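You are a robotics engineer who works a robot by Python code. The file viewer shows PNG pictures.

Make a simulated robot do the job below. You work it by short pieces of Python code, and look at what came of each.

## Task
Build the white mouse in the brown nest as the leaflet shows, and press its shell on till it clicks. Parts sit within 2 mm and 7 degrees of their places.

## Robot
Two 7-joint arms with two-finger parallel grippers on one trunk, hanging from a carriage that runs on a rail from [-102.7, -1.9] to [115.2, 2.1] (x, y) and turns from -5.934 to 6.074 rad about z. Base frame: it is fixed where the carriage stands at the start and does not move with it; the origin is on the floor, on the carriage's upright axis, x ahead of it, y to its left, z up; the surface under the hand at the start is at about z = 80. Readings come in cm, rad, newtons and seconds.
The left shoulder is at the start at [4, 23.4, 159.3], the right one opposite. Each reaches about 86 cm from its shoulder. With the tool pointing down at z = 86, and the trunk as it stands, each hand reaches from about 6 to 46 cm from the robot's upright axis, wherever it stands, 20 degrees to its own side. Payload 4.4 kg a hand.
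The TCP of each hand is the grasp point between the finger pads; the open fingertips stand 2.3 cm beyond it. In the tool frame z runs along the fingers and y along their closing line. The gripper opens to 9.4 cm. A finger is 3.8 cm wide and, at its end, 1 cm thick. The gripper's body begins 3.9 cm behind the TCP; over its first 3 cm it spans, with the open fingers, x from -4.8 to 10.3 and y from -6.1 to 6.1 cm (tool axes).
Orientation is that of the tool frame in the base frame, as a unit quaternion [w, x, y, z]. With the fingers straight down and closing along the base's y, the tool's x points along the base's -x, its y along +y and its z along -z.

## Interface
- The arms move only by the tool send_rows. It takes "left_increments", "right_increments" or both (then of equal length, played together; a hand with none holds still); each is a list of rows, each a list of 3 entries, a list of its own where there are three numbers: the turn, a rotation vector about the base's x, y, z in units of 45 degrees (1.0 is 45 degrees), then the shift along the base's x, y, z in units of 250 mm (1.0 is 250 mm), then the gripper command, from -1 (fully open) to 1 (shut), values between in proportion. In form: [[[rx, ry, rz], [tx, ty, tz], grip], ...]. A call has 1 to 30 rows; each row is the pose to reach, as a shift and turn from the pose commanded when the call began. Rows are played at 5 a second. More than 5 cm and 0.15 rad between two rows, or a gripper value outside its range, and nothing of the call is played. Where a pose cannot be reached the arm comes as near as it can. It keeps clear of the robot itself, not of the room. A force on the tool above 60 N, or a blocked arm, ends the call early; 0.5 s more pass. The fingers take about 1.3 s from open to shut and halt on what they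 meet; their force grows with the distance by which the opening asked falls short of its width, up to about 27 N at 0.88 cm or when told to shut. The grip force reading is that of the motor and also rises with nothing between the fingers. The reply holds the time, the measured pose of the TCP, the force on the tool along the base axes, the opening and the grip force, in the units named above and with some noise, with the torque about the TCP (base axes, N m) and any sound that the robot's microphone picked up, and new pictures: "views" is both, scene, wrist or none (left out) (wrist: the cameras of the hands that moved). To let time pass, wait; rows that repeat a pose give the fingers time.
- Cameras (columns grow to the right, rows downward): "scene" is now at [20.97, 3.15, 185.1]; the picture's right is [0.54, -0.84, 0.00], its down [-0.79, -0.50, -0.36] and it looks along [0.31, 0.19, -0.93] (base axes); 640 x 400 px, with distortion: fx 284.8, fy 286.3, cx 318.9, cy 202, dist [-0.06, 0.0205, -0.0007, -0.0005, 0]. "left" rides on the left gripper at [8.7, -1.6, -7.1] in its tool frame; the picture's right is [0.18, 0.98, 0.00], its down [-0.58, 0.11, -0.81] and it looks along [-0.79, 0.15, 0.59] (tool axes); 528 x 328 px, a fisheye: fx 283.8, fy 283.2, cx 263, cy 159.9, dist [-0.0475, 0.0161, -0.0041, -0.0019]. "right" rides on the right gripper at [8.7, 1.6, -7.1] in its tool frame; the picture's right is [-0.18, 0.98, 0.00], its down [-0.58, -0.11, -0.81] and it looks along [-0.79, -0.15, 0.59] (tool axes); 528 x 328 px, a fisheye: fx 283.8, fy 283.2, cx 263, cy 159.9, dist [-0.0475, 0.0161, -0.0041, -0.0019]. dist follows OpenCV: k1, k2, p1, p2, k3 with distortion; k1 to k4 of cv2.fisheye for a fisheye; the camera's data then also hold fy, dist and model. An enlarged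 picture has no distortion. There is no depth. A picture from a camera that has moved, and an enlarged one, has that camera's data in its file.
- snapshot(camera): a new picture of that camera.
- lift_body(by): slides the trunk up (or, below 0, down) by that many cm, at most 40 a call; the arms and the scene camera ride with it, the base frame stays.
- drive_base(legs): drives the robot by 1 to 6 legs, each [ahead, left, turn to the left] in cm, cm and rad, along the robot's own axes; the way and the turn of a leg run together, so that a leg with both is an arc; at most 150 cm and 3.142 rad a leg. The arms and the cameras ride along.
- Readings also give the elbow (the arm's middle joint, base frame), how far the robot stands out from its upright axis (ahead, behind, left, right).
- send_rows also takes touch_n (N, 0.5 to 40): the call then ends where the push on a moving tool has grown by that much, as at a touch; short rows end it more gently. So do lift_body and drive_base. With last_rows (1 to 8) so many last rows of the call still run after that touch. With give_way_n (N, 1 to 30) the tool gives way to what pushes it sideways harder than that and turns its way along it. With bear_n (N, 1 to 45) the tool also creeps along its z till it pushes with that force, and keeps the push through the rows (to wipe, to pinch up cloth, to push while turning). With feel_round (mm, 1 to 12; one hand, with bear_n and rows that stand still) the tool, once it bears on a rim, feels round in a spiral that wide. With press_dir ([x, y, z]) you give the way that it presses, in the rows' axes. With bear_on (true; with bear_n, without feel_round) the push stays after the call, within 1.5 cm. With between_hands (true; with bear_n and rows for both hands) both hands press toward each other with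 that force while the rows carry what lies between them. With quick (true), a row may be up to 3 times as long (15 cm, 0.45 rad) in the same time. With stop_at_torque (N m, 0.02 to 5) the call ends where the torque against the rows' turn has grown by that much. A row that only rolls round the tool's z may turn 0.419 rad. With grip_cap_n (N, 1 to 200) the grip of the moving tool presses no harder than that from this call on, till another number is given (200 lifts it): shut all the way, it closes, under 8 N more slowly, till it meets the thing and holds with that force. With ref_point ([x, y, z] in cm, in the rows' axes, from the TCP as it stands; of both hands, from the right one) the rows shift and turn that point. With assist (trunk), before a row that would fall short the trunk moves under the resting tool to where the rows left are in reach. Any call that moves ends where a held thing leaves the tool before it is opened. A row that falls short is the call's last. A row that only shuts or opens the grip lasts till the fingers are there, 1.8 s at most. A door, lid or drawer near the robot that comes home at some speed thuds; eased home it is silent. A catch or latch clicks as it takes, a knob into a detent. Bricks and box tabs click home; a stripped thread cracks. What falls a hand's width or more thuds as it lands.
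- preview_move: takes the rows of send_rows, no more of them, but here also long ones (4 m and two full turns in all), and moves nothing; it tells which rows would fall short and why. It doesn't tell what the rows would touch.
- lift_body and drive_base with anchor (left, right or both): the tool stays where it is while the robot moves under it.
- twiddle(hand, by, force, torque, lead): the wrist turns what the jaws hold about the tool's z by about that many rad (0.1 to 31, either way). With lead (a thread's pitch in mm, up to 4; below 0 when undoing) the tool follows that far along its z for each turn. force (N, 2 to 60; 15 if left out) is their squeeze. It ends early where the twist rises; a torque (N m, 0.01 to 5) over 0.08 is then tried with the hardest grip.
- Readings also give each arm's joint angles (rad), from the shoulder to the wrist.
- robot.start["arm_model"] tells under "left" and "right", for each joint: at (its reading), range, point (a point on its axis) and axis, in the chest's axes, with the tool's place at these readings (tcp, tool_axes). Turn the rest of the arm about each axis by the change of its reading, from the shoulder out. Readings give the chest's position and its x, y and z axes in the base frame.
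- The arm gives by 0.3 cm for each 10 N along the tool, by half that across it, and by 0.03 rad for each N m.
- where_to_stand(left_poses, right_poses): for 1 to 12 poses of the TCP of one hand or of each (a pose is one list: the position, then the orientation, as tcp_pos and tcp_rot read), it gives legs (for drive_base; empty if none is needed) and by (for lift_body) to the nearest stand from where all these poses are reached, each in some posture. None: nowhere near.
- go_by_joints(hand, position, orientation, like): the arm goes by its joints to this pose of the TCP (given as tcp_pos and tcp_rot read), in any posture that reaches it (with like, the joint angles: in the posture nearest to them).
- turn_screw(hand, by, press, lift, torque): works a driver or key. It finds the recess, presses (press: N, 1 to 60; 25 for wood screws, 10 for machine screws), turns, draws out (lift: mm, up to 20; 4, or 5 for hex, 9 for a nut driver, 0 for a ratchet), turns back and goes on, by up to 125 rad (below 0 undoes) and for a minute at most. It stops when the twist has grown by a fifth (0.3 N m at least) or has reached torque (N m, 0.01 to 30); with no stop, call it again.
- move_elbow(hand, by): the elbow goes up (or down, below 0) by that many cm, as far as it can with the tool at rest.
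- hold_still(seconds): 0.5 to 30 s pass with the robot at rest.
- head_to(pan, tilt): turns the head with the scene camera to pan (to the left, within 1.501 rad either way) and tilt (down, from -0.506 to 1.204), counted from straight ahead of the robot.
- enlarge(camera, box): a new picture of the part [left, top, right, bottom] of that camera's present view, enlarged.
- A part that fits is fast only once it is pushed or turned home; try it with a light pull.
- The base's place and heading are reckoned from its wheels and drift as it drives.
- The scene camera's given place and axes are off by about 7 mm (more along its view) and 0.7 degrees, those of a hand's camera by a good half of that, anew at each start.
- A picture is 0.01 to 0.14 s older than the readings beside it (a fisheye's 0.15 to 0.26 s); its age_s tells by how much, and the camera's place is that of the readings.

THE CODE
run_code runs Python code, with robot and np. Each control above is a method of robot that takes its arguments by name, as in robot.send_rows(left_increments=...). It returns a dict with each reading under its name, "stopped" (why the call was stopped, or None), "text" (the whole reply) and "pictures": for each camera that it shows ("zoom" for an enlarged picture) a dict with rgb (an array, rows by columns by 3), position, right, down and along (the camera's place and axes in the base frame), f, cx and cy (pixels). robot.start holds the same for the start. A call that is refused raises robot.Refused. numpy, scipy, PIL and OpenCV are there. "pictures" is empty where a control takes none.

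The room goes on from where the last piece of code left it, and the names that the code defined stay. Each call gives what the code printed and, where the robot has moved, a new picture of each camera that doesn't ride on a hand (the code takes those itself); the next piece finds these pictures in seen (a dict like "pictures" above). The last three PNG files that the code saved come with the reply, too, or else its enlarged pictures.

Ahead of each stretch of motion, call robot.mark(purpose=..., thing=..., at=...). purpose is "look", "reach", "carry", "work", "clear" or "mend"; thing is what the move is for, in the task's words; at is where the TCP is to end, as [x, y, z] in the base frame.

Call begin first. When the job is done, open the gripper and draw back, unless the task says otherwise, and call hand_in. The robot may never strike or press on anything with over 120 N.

Request:
begin()

```text
The code runs in /workdir/runs/start0.
time: 0.0
left_tcp_pos: [41.29, 17.56, 107.66]
left_tcp_rot: [0.0, 0.0, 1.0, -0.001]
left_ft_force: [-0.7, -0.4, -0.4]
left_wrist_torque: [0.02, -0.02, -0.03]
left_finger_gap: 9.44
left_gripper_force: 0.0
left_joint angles: [0.133, 0.244, -0.447, 1.669, 0.278, -1.681, 0.459]
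left_elbow: [11.49, 31.31, 123.43]
right_tcp_pos: [57.55, -21.05, 114.24]
right_tcp_rot: [0.0, 0.0, 1.0, 0.0]
right_ft_force: [-0.3, -0.5, -0.1]
right_wrist_torque: [-0.03, 0.01, 0.0]
right_finger_gap: 9.41
right_gripper_force: 0.1
right_joint angles: [0.593, 0.271, -0.536, 1.229, 0.497, -1.651, 0.386]
right_elbow: [26.42, -31.66, 130.41]
trunk travel left (down, up): [-73.0, 4.0]
robot x, y, heading: [-0.02, -0.08, -0.003]
stands out: [62.5, 9.4, 38.5, 39.7]
chest position: [0.02, 0.06, 159.25]
chest axes: [[1.0, 0.0, 0.0], [0.0, 1.0, 0.0], [0.0, 0.0, 1.0]]
head pan, tilt: [0.565, 1.201]
at 0 s; pictures: scene
```

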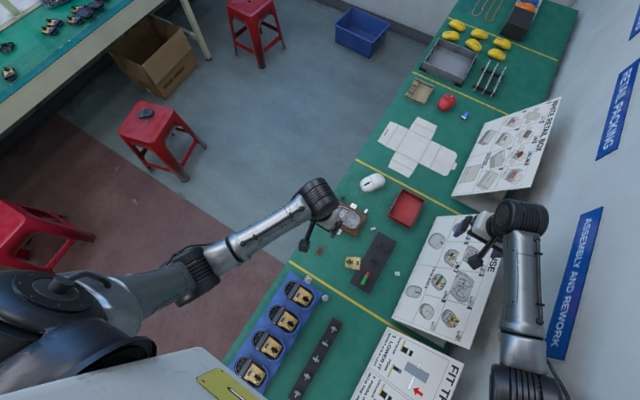

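```python
from PIL import Image
import cv2
print(robot.start.keys())
for k,v in robot.start.items():
    if k not in ('pictures','text'): print(k, v)
def save(p,name):
    Image.fromarray(p['rgb']).save(name)
r=robot.enlarge(camera='scene',box=[300,160,440,300]); save(r['pictures']['zoom'],'a.png'); print(r['text'])
print({k:(v if k!='rgb' else v.shape) for k,v in r['pictures']['zoom'].items()})
r=robot.enlarge(camera='scene',box=[385,205,515,355]); save(r['pictures']['zoom'],'b.png')
r=robot.snapshot(camera='right'); save(r['pictures']['right'],'c.png')
print({k:(v if k!='rgb' else v.shape) for k,v in r['pictures']['right'].items()})
```

```text
dict_keys(['stopped', 'text', 'time', 'left_tcp_pos', 'left_tcp_rot', 'left_ft_force', 'left_wrist_torque', 'left_finger_gap', 'left_gripper_force', 'left_joint angles', 'left_elbow', 'right_tcp_pos', 'right_tcp_rot', 'right_ft_force', 'right_wrist_torque', 'right_finger_gap', 'right_gripper_force', 'right_joint angles', 'right_elbow', 'trunk travel left (down, up)', 'robot x, y, heading', 'stands out', 'chest position', 'chest axes', 'head pan, tilt', 'pictures', 'arm_model'])
stopped None
time 0.0
left_tcp_pos [41.29, 17.56, 107.66]
left_tcp_rot [0.0, 0.0, 1.0, -0.001]
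left_ft_force [-0.7, -0.4, -0.4]
left_wrist_torque [0.02, -0.02, -0.03]
left_finger_gap 9.44
left_gripper_force 0.0
left_joint angles [0.133, 0.244, -0.447, 1.669, 0.278, -1.681, 0.459]
left_elbow [11.49, 31.31, 123.43]
right_tcp_pos [57.55, -21.05, 114.24]
right_tcp_rot [0.0, 0.0, 1.0, 0.0]
right_ft_force [-0.3, -0.5, -0.1]
right_wrist_torque [-0.03, 0.01, 0.0]
right_finger_gap 9.41
right_gripper_force 0.1
right_joint angles [0.593, 0.271, -0.536, 1.229, 0.497, -1.651, 0.386]
right_elbow [26.42, -31.66, 130.41]
trunk travel left (down, up) [-73.0, 4.0]
robot x, y, heading [-0.02, -0.08, -0.003]
stands out [62.5, 9.4, 38.5, 39.7]
chest position [0.02, 0.06, 159.25]
chest axes [[1.0, 0.0, 0.0], [0.0, 1.0, 0.0], [0.0, 0.0, 1.0]]
head pan, tilt [0.565, 1.201]
arm_model {'left': {'at': [0.13282, 0.24382, -0.44611, 1.66784, 0.27838, -1.68023, 0.45885], 'range': [[-1.15192, 2.96706], [-0.40143, 2.56563], [-2.56563, 2.56563], [0.03491, 2.51327], [-2.86234, 2.86234], [-2.00713, 2.00713], [-3.00197, 3.00197]], 'point': [[4.0, 16.14, 0.0], [4.0, 23.44, 0.0], [5.44, 26.15, -10.8], [11.65, 31.17, -35.97], [21.61, 27.21, -37.82], [41.34, 17.47, -35.4], [41.34, 17.47, -40.9]], 'axis': [[0.0, -1.0, 0.0], [0.9912, 0.0, 0.1325], [-0.1286, -0.2415, 0.9619], [-0.3988, -0.8754, -0.2731], [-0.8913, 0.4401, -0.1093], [-0.4428, -0.8966, 0.0], [0.0, 0.0, 1.0]], 'slides': [False, False, False, False, False, False, False], 'tcp': [41.34, 17.47, -51.6], 'tool_axes': [[-1.0, -0.0001, 0.0], [-0.0001, 1.0, 0.0], [0.0, 0.0, -1.0]]}, 'right': {'at': [0.59411, 0.27035, -0.53617, 1.22924, 0.49724, -1.65021, 0.38519], 'range': [[-1.15192, 2.96706], [-0.40143, 2.56563], [-2.56563, 2.56563], [0.03491, 2.51327], [-2.86234, 2.86234], [-2.00713, 2.00713], [-3.00197, 3.00197]], 'point': [[4.0, -16.14, 0.0], [4.0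, -23.43, 0.0], [10.06, -26.43, -8.97], [26.67, -31.9, -28.75], [37.05, -29.3, -30.66], [57.5, -21.01, -28.91], [57.5, -21.01, -34.41]], 'axis': [[0.0, -1.0, 0.0], [-0.8287, 0.0, -0.5597], [0.5394, -0.267, -0.7986], [0.2948, -0.8285, 0.4761], [0.9239, 0.3744, 0.0795], [0.3755, -0.9268, 0.0006], [0.0003, -0.0006, -1.0]], 'slides': [False, False, False, False, False, False, False], 'tcp': [57.51, -21.02, -45.11], 'tool_axes': [[-1.0, 0.0002, -0.0003], [0.0002, 1.0, -0.0006], [0.0003, -0.0006, -1.0]]}}
2.80 times; it has an f, cx and cy of its own
{'position': array([ 20.97,   3.15, 185.1 ]), 'right': array([ 0.5354, -0.8446,  0.    ]), 'down': array([-0.7872, -0.499 , -0.3624]), 'along': array([ 0.306,  0.194, -0.932]), 'f': 798.2, 'cx': 173.8, 'cy': 118.4, 'age_s': 0.123, 'rgb': (397, 640, 3)}
{'position': array([ 48.97, -19.36, 121.53]), 'right': array([1.856e-01, 9.826e-01, 6.000e-04]), 'down': array([ 0.5805, -0.1102,  0.8067]), 'along': array([ 0.7928, -0.1494, -0.591 ]), 'f': 283.8, 'cx': 263.0, 'cy': 159.9, 'fy': 283.2, 'dist': array([-0.0475,  0.0161, -0.0041, -0.0019]), 'model': 'fisheye', 'age_s': 0.215, 'rgb': (328, 528, 3)}
at 0 s; pictures: a.png, b.png, c.png
```

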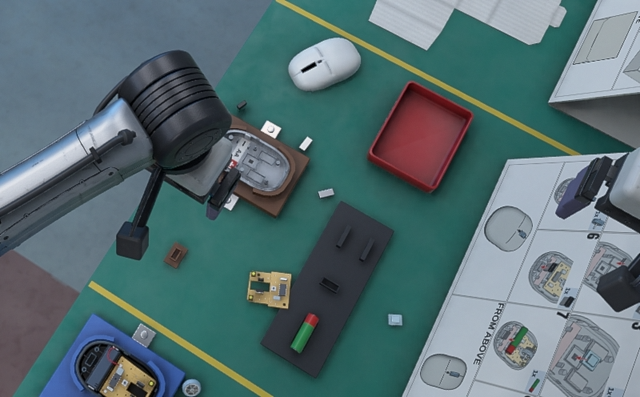

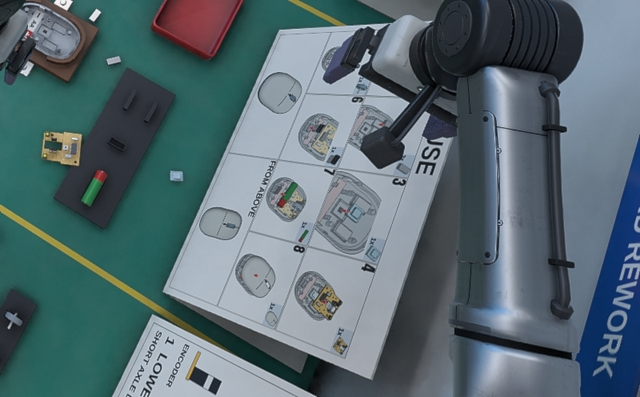

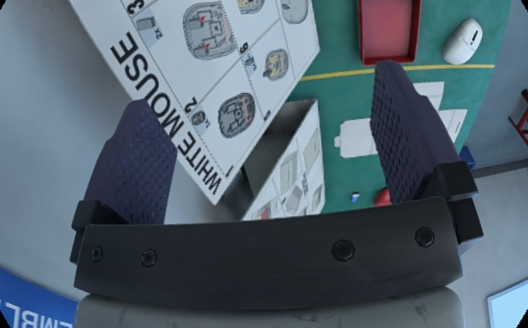

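```python
r=robot.snapshot(camera='left'); save(r['pictures']['left'],'a.png')
r=robot.enlarge(camera='right',box=[130,0,330,160]); 
Image.fromarray(r['pictures']['zoom']['rgb']).rotate(-90,expand=True).resize((656,1056),Image.LANCZOS).save('b.png'); print(r['text'], r['pictures']['zoom']['rgb'].shape)
r=robot.enlarge(camera='scene',box=[400,240,500,340]); 
Image.fromarray(r['pictures']['zoom']['rgb']).rotate(90,expand=True).resize((794,1280),Image.LANCZOS).save('c.png'); print(r['text'])
```

```text
2.13 times; it has an f, cx and cy of its own (528, 528, 3)
3.82 times; it has an f, cx and cy of its own
at 0 s; pictures: a.png, b.png, c.png
```

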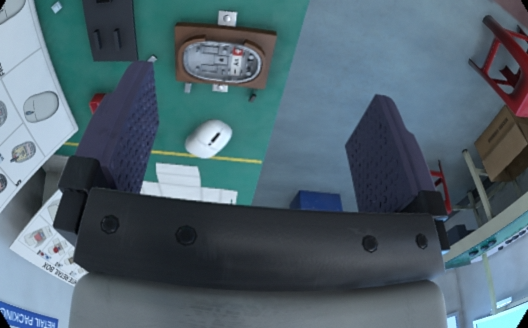

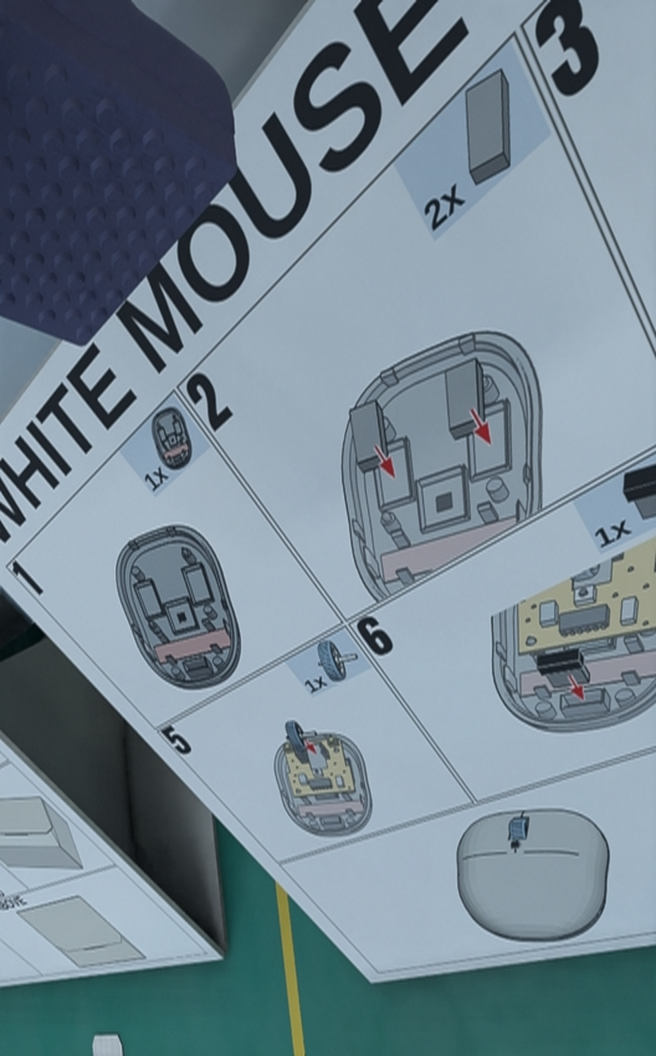

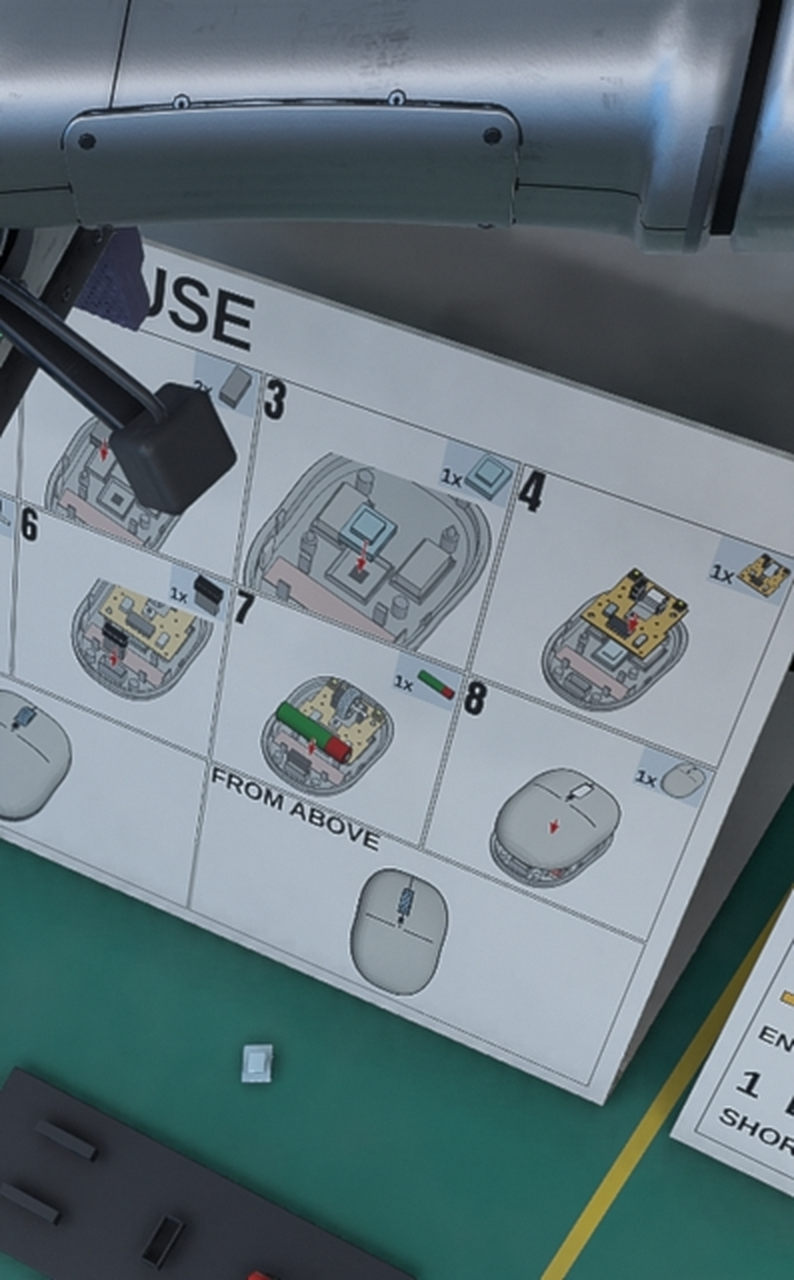

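```python
def zoom(cam,box,name=None,rot=0,scale=1.0):
    r=robot.enlarge(camera=cam,box=[int(round(b)) for b in box]); p=r['pictures']['zoom']
    if name:
        im=Image.fromarray(p['rgb'])
        if scale!=1: im=im.resize((int(im.width*scale),int(im.height*scale)),Image.LANCZOS)
        if rot: im=im.rotate(rot,expand=True,resample=Image.BICUBIC)
        im.save(name)
    print(r['text'],p['rgb'].shape, p['f'],p['cx'],p['cy'])
    return p
Z={}
Z['s_nest']=zoom('scene',[325,195,385,240],'a.png',0,2)
Z['s_tray']=zoom('scene',[335,230,410,295],'b.png',0,2)
Z['l_nest']=zoom('left',[165,0,285,110],'c.png',0,2)
```

```text
8.82 times; it has an f, cx and cy of its own (397, 640, 3) 2512.2 -0.0 61.4
6.03 times; it has an f, cx and cy of its own (397, 640, 3) 1717.0 -6.9 -168.3
3.68 times; it has an f, cx and cy of its own (528, 528, 3) 1044.0 435.2 713.3
at 0 s; pictures: a.png, b.png, c.png
```

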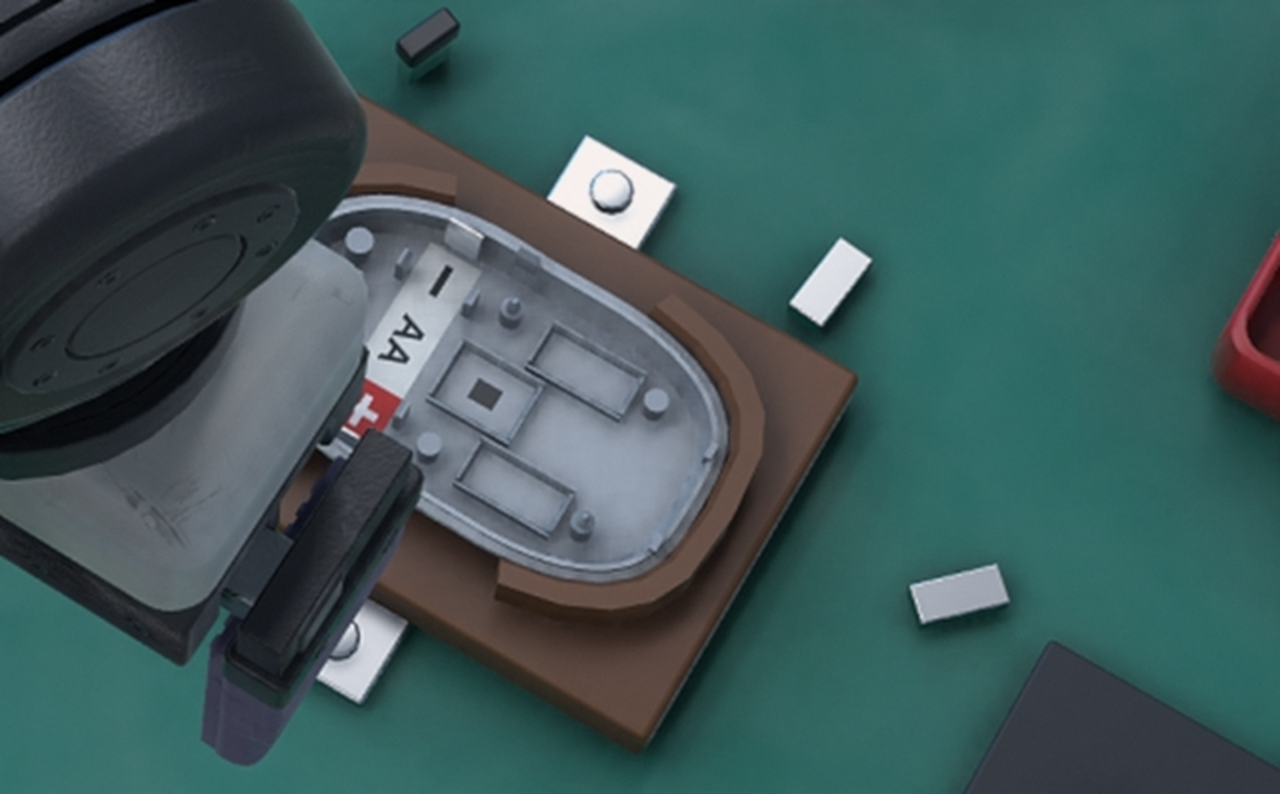

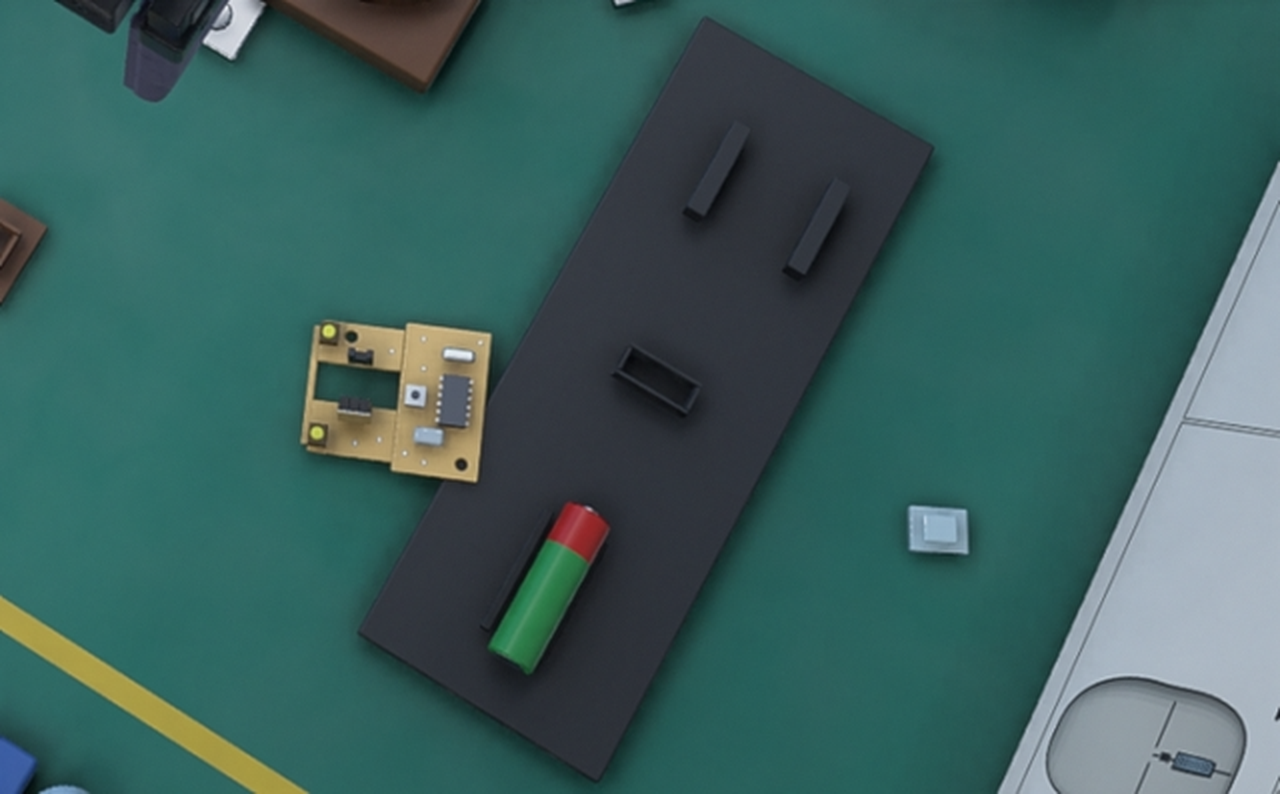

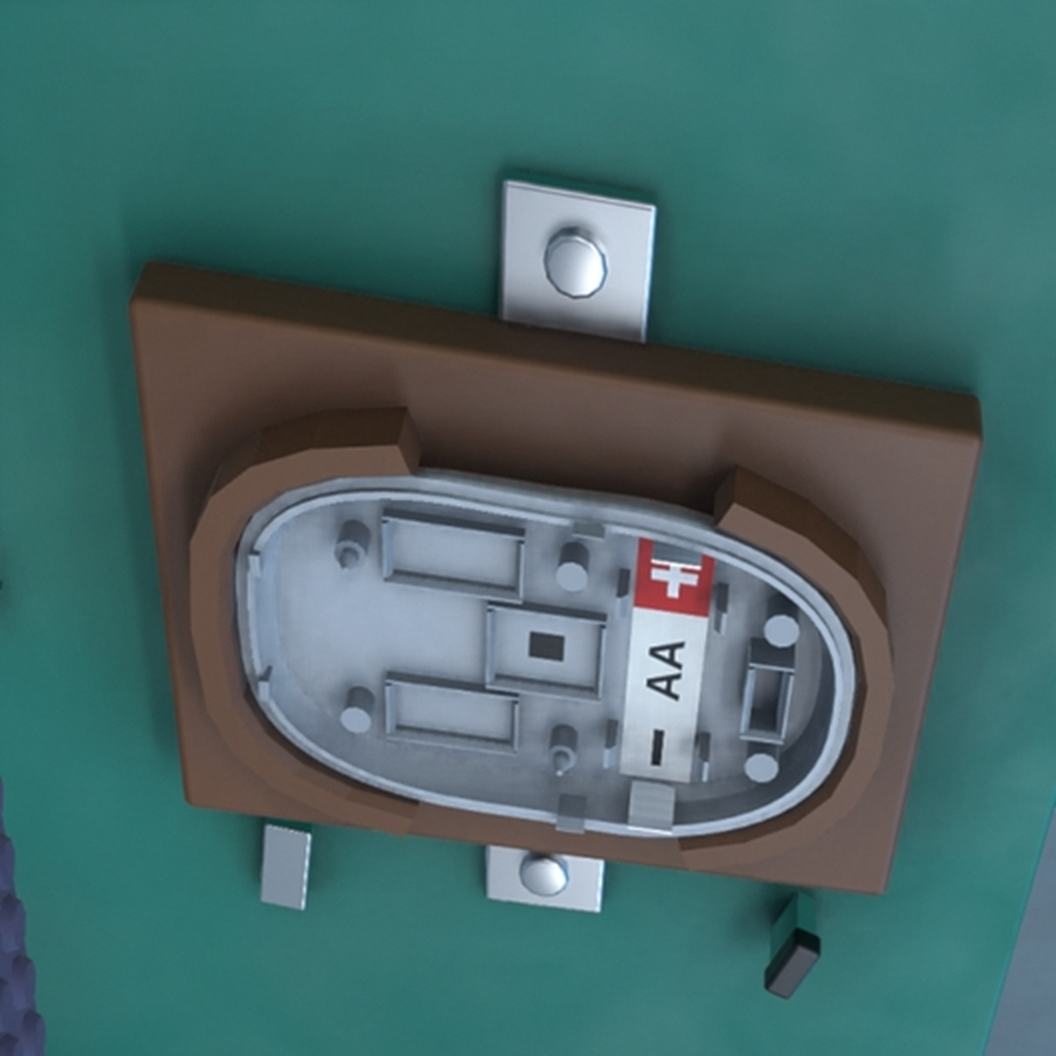

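```python
Z['s_wheel']=zoom('scene',[295,270,355,325],'a.png',0,2)
Z['s_other']=zoom('scene',[210,260,480,400],'b.png',0,2)
Z['s_shell']=zoom('scene',[345,160,405,205],'c.png',0,2)
```

```text
7.09 times; it has an f, cx and cy of its own (397, 640, 3) 2019.7 275.9 -481.9
2.29 times; it has an f, cx and cy of its own (397, 640, 3) 651.1 256.7 -85.5
8.80 times; it has an f, cx and cy of its own (397, 640, 3) 2507.4 -176.5 369.7
at 0 s; pictures: a.png, b.png, c.png
```

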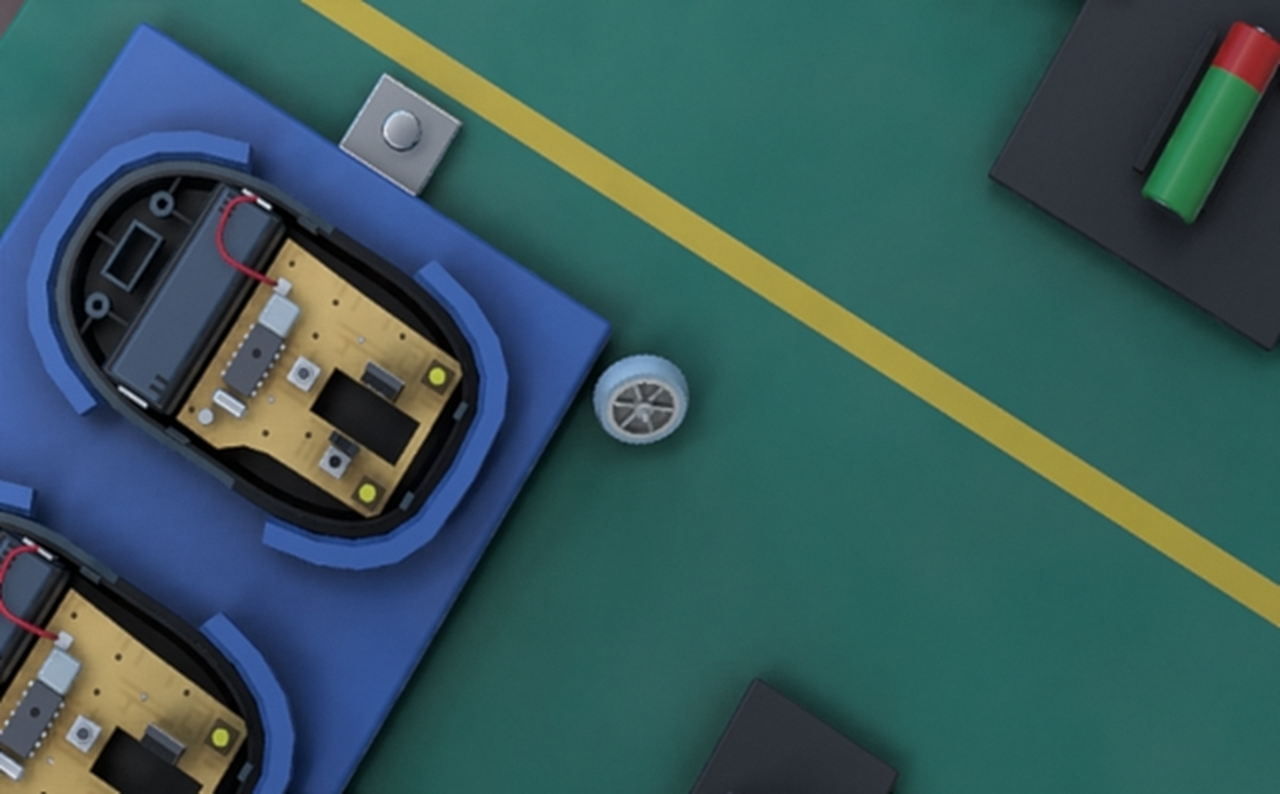

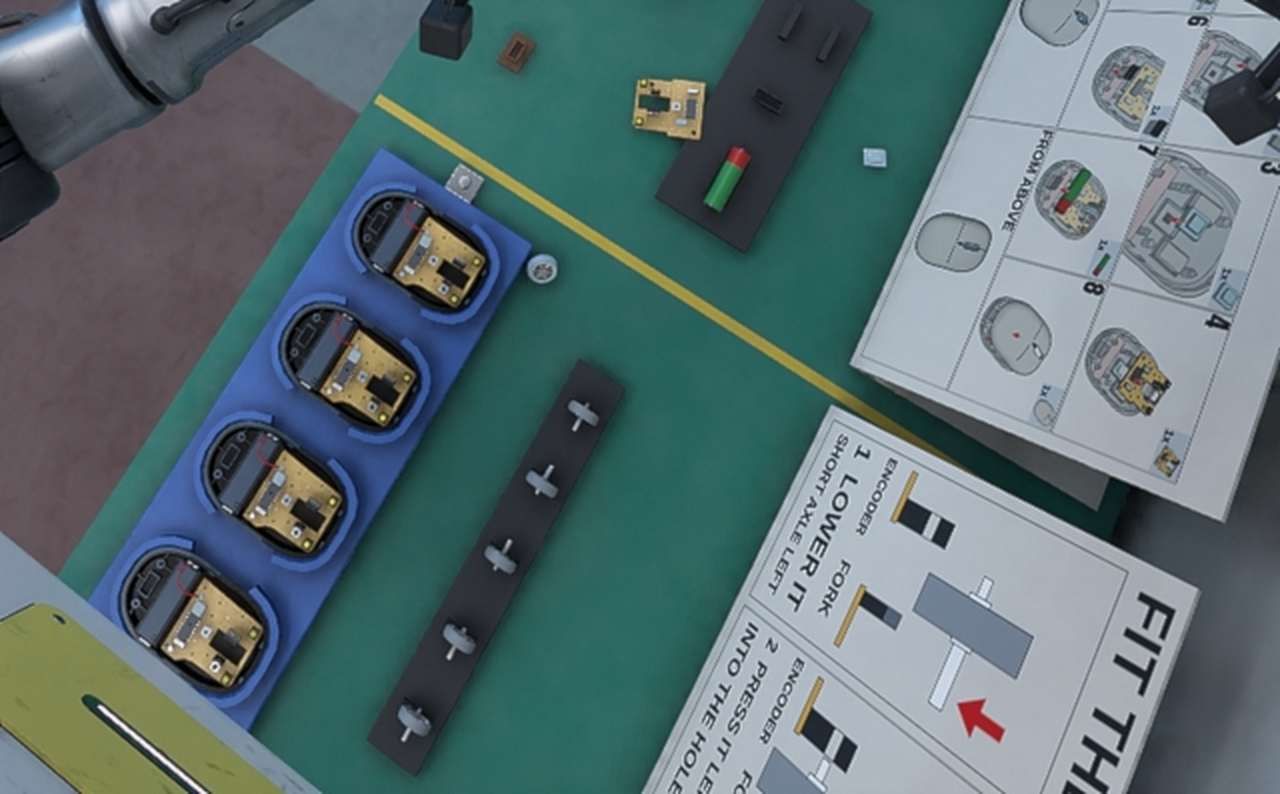

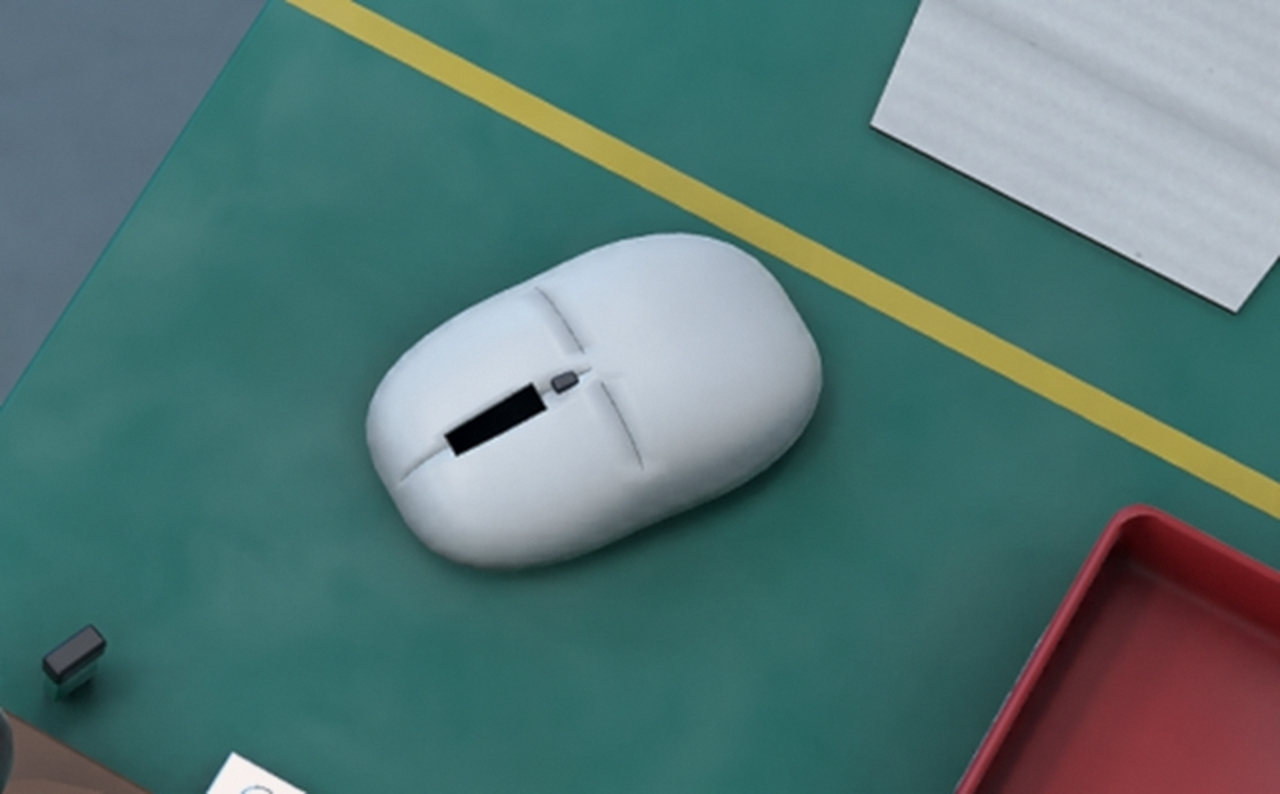

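```python
Z['r_5']=zoom('right',[258,40,298,90],'a.png',-135,2)
Z['r_6']=zoom('right',[228,0,278,45],'b.png',-135,2)
Z['r_1']=zoom('right',[210,88,262,142],'c.png',-135,2)
```

```text
6.94 times; it has an f, cx and cy of its own (528, 528, 3) 1969.7 151.2 963.7
6.94 times; it has an f, cx and cy of its own (528, 528, 3) 1969.7 344.2 1330.5
6.94 times; it has an f, cx and cy of its own (528, 528, 3) 1969.7 458.2 585.7
at 0 s; pictures: a.png, b.png, c.png
```

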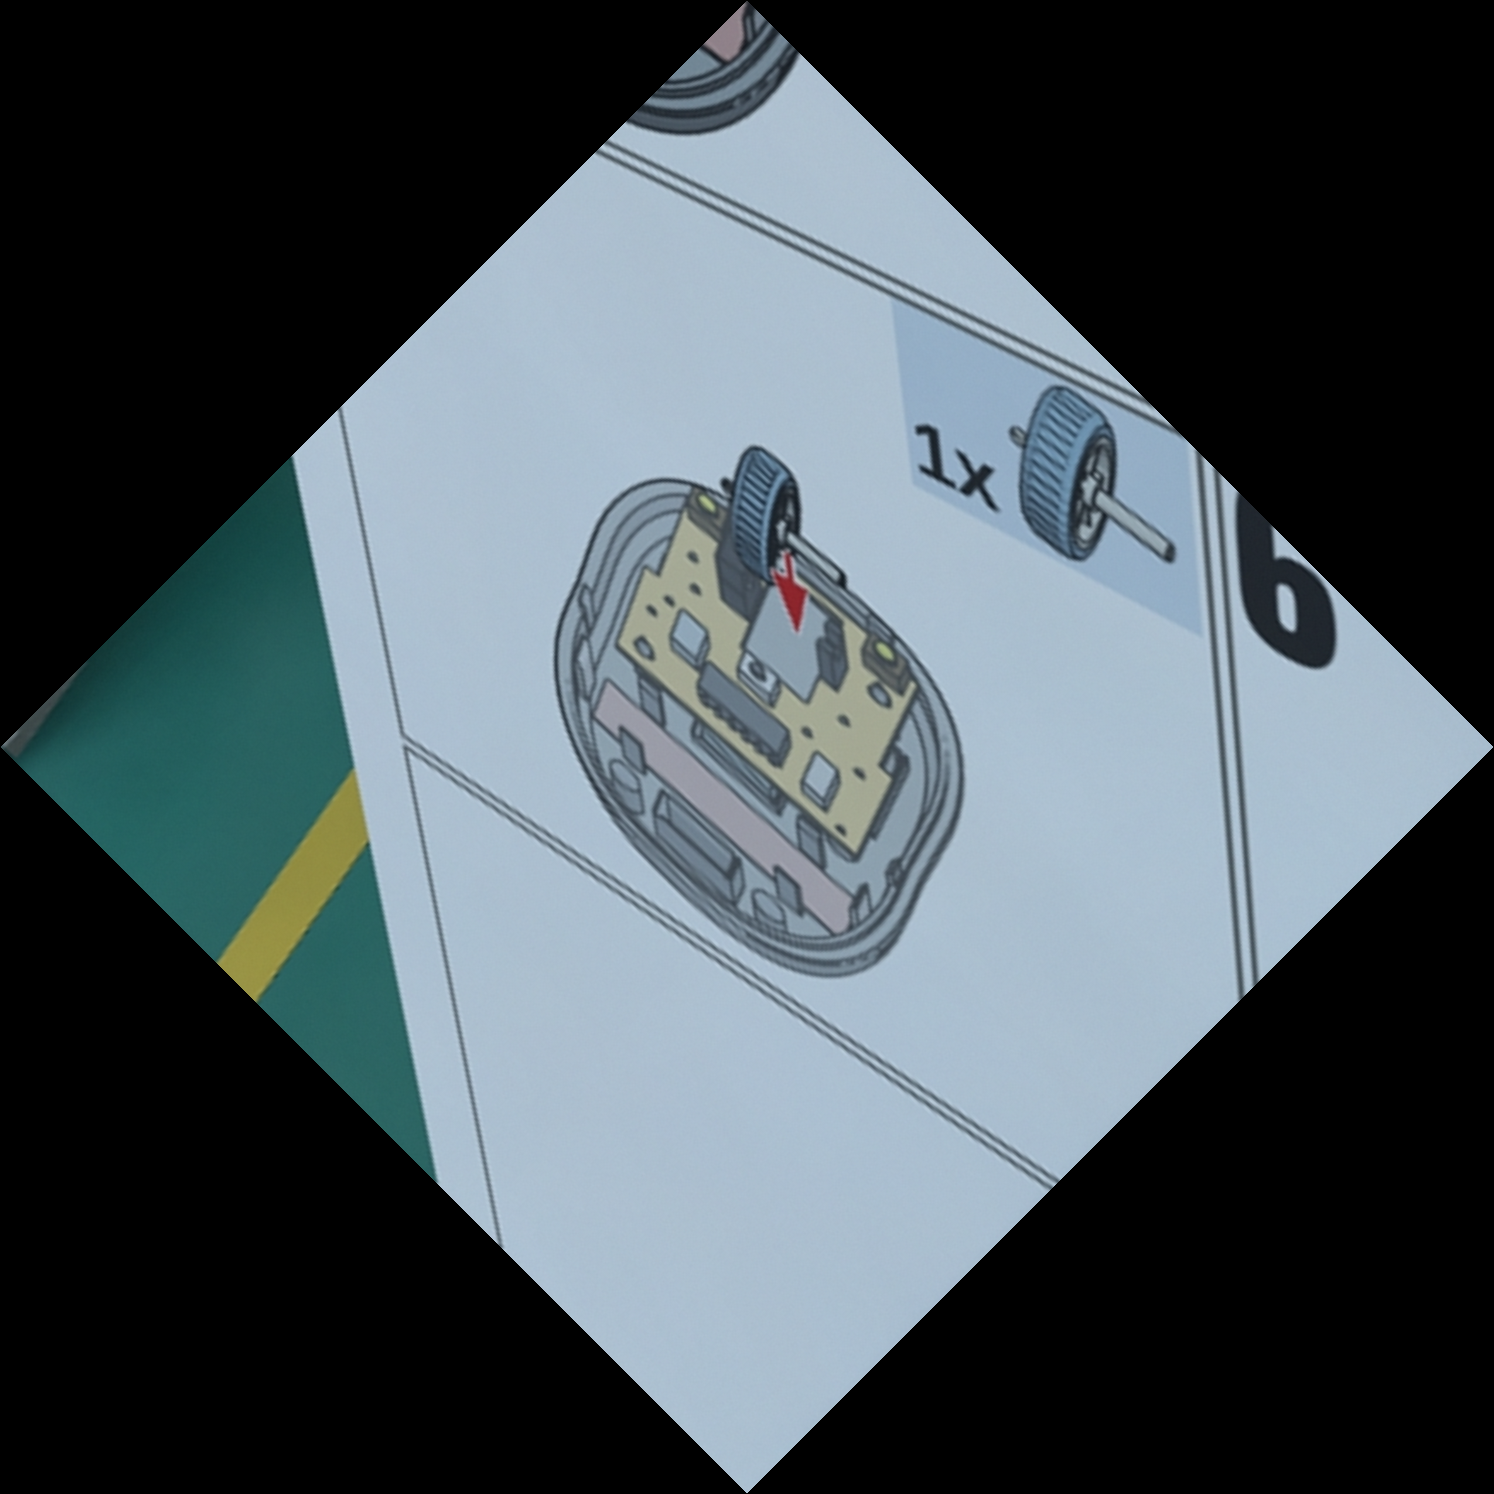

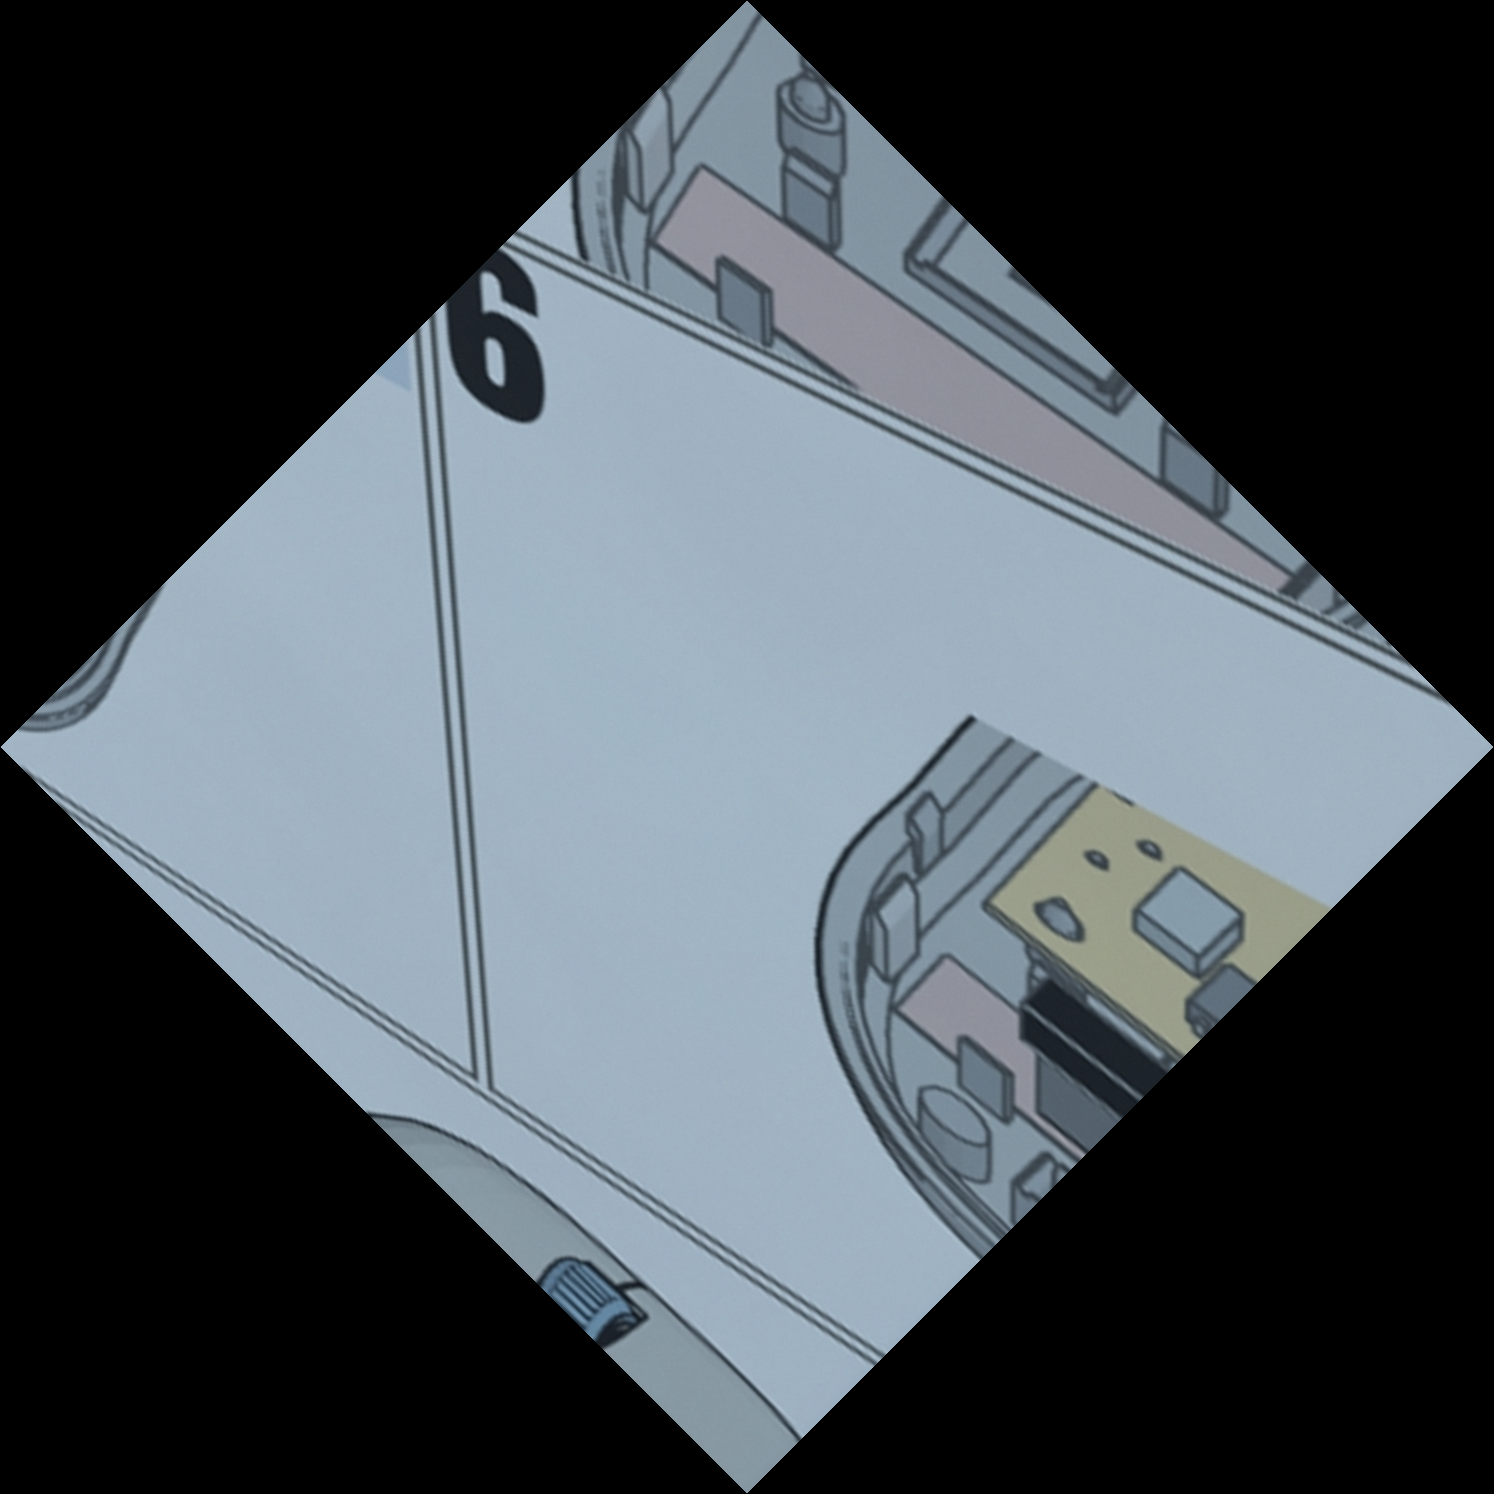

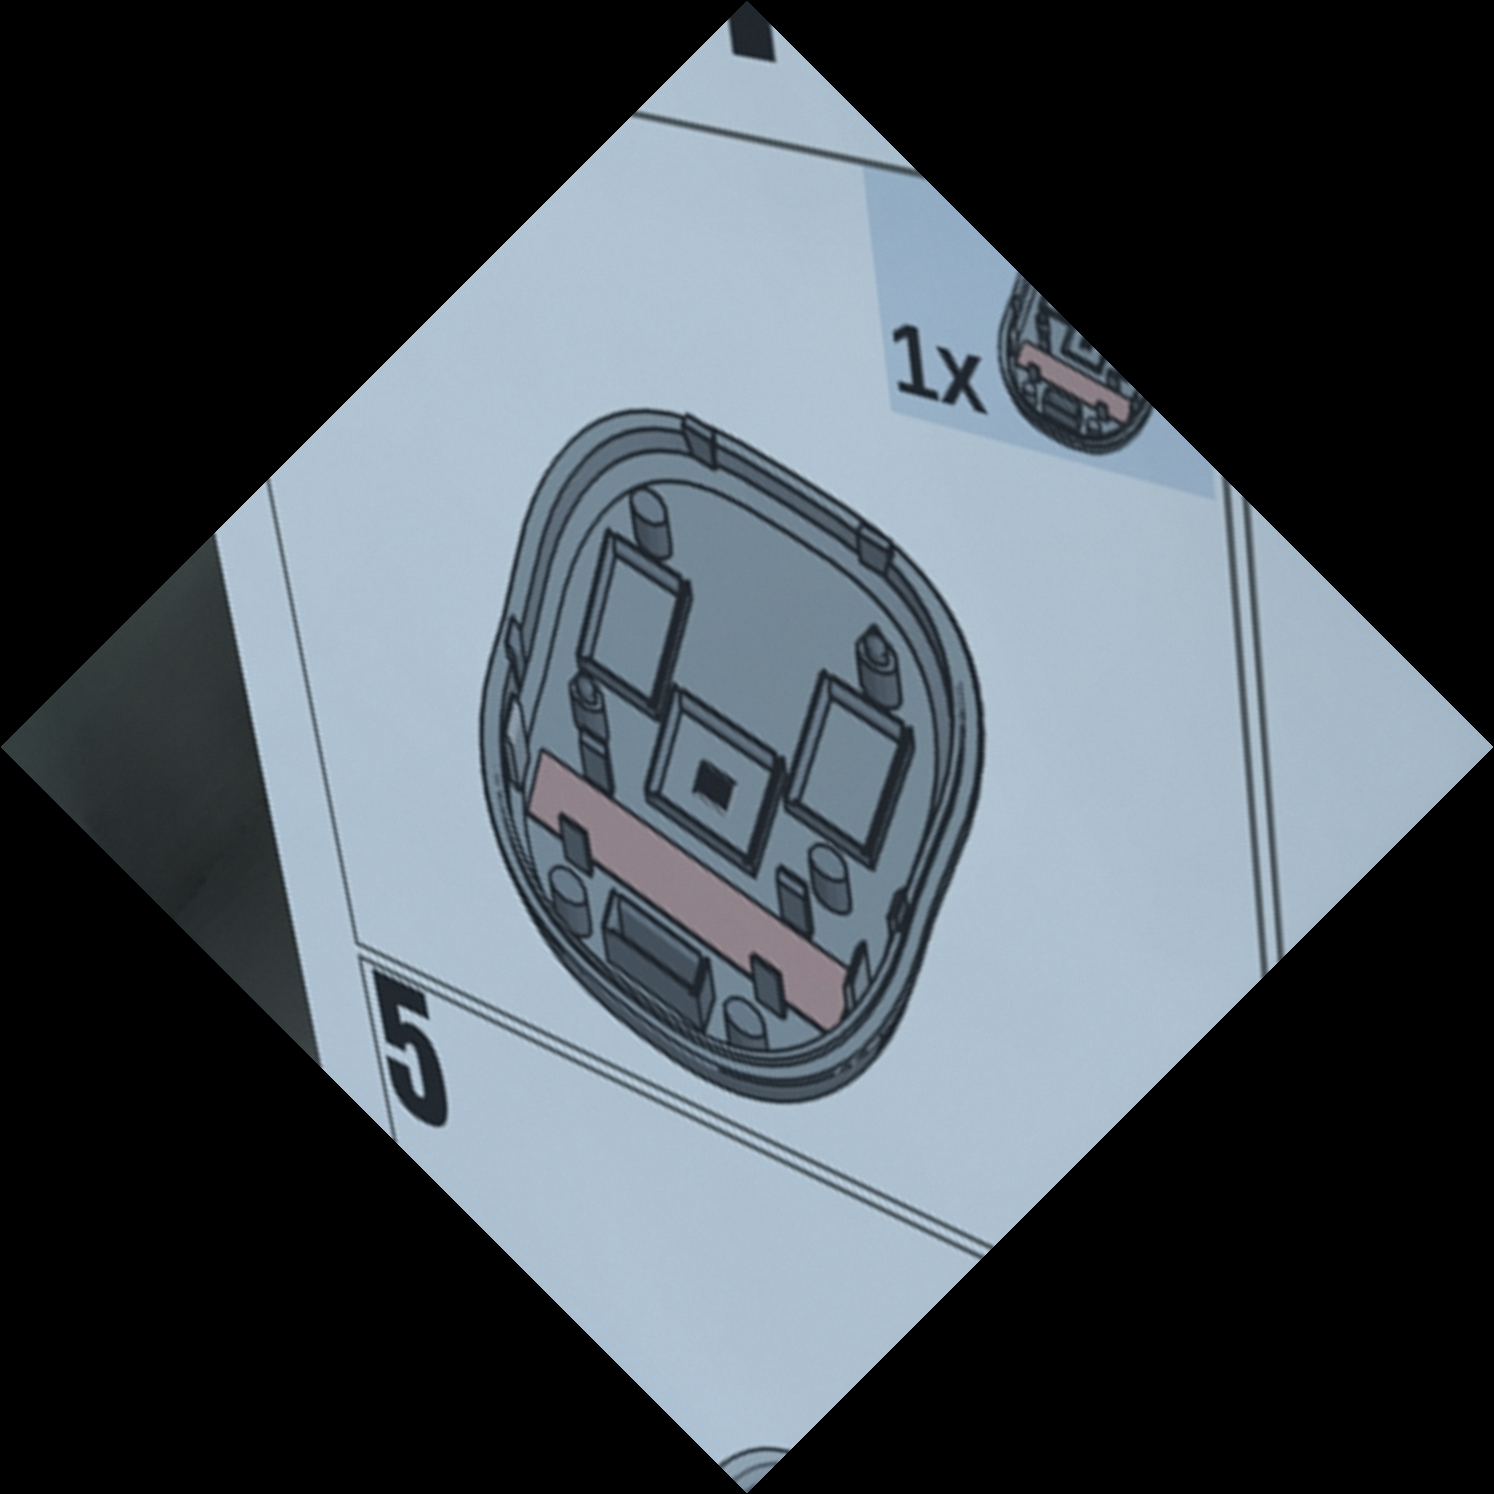

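```python
Z['s_3']=zoom('scene',[445,268,485,308],'a.png',110,1.6)
Z['s_4']=zoom('scene',[432,300,472,340],'b.png',110,1.6)
Z['s_7']=zoom('scene',[422,245,468,298],'c.png',110,2)
```

```text
9.52 times; it has an f, cx and cy of its own (397, 640, 3) 2712.2 -1102.5 -635.0
9.41 times; it has an f, cx and cy of its own (397, 640, 3) 2679.4 -962.1 -932.9
7.28 times; it has an f, cx and cy of its own (397, 640, 3) 2073.3 -613.9 -314.6
at 0 s; pictures: a.png, b.png, c.png
```

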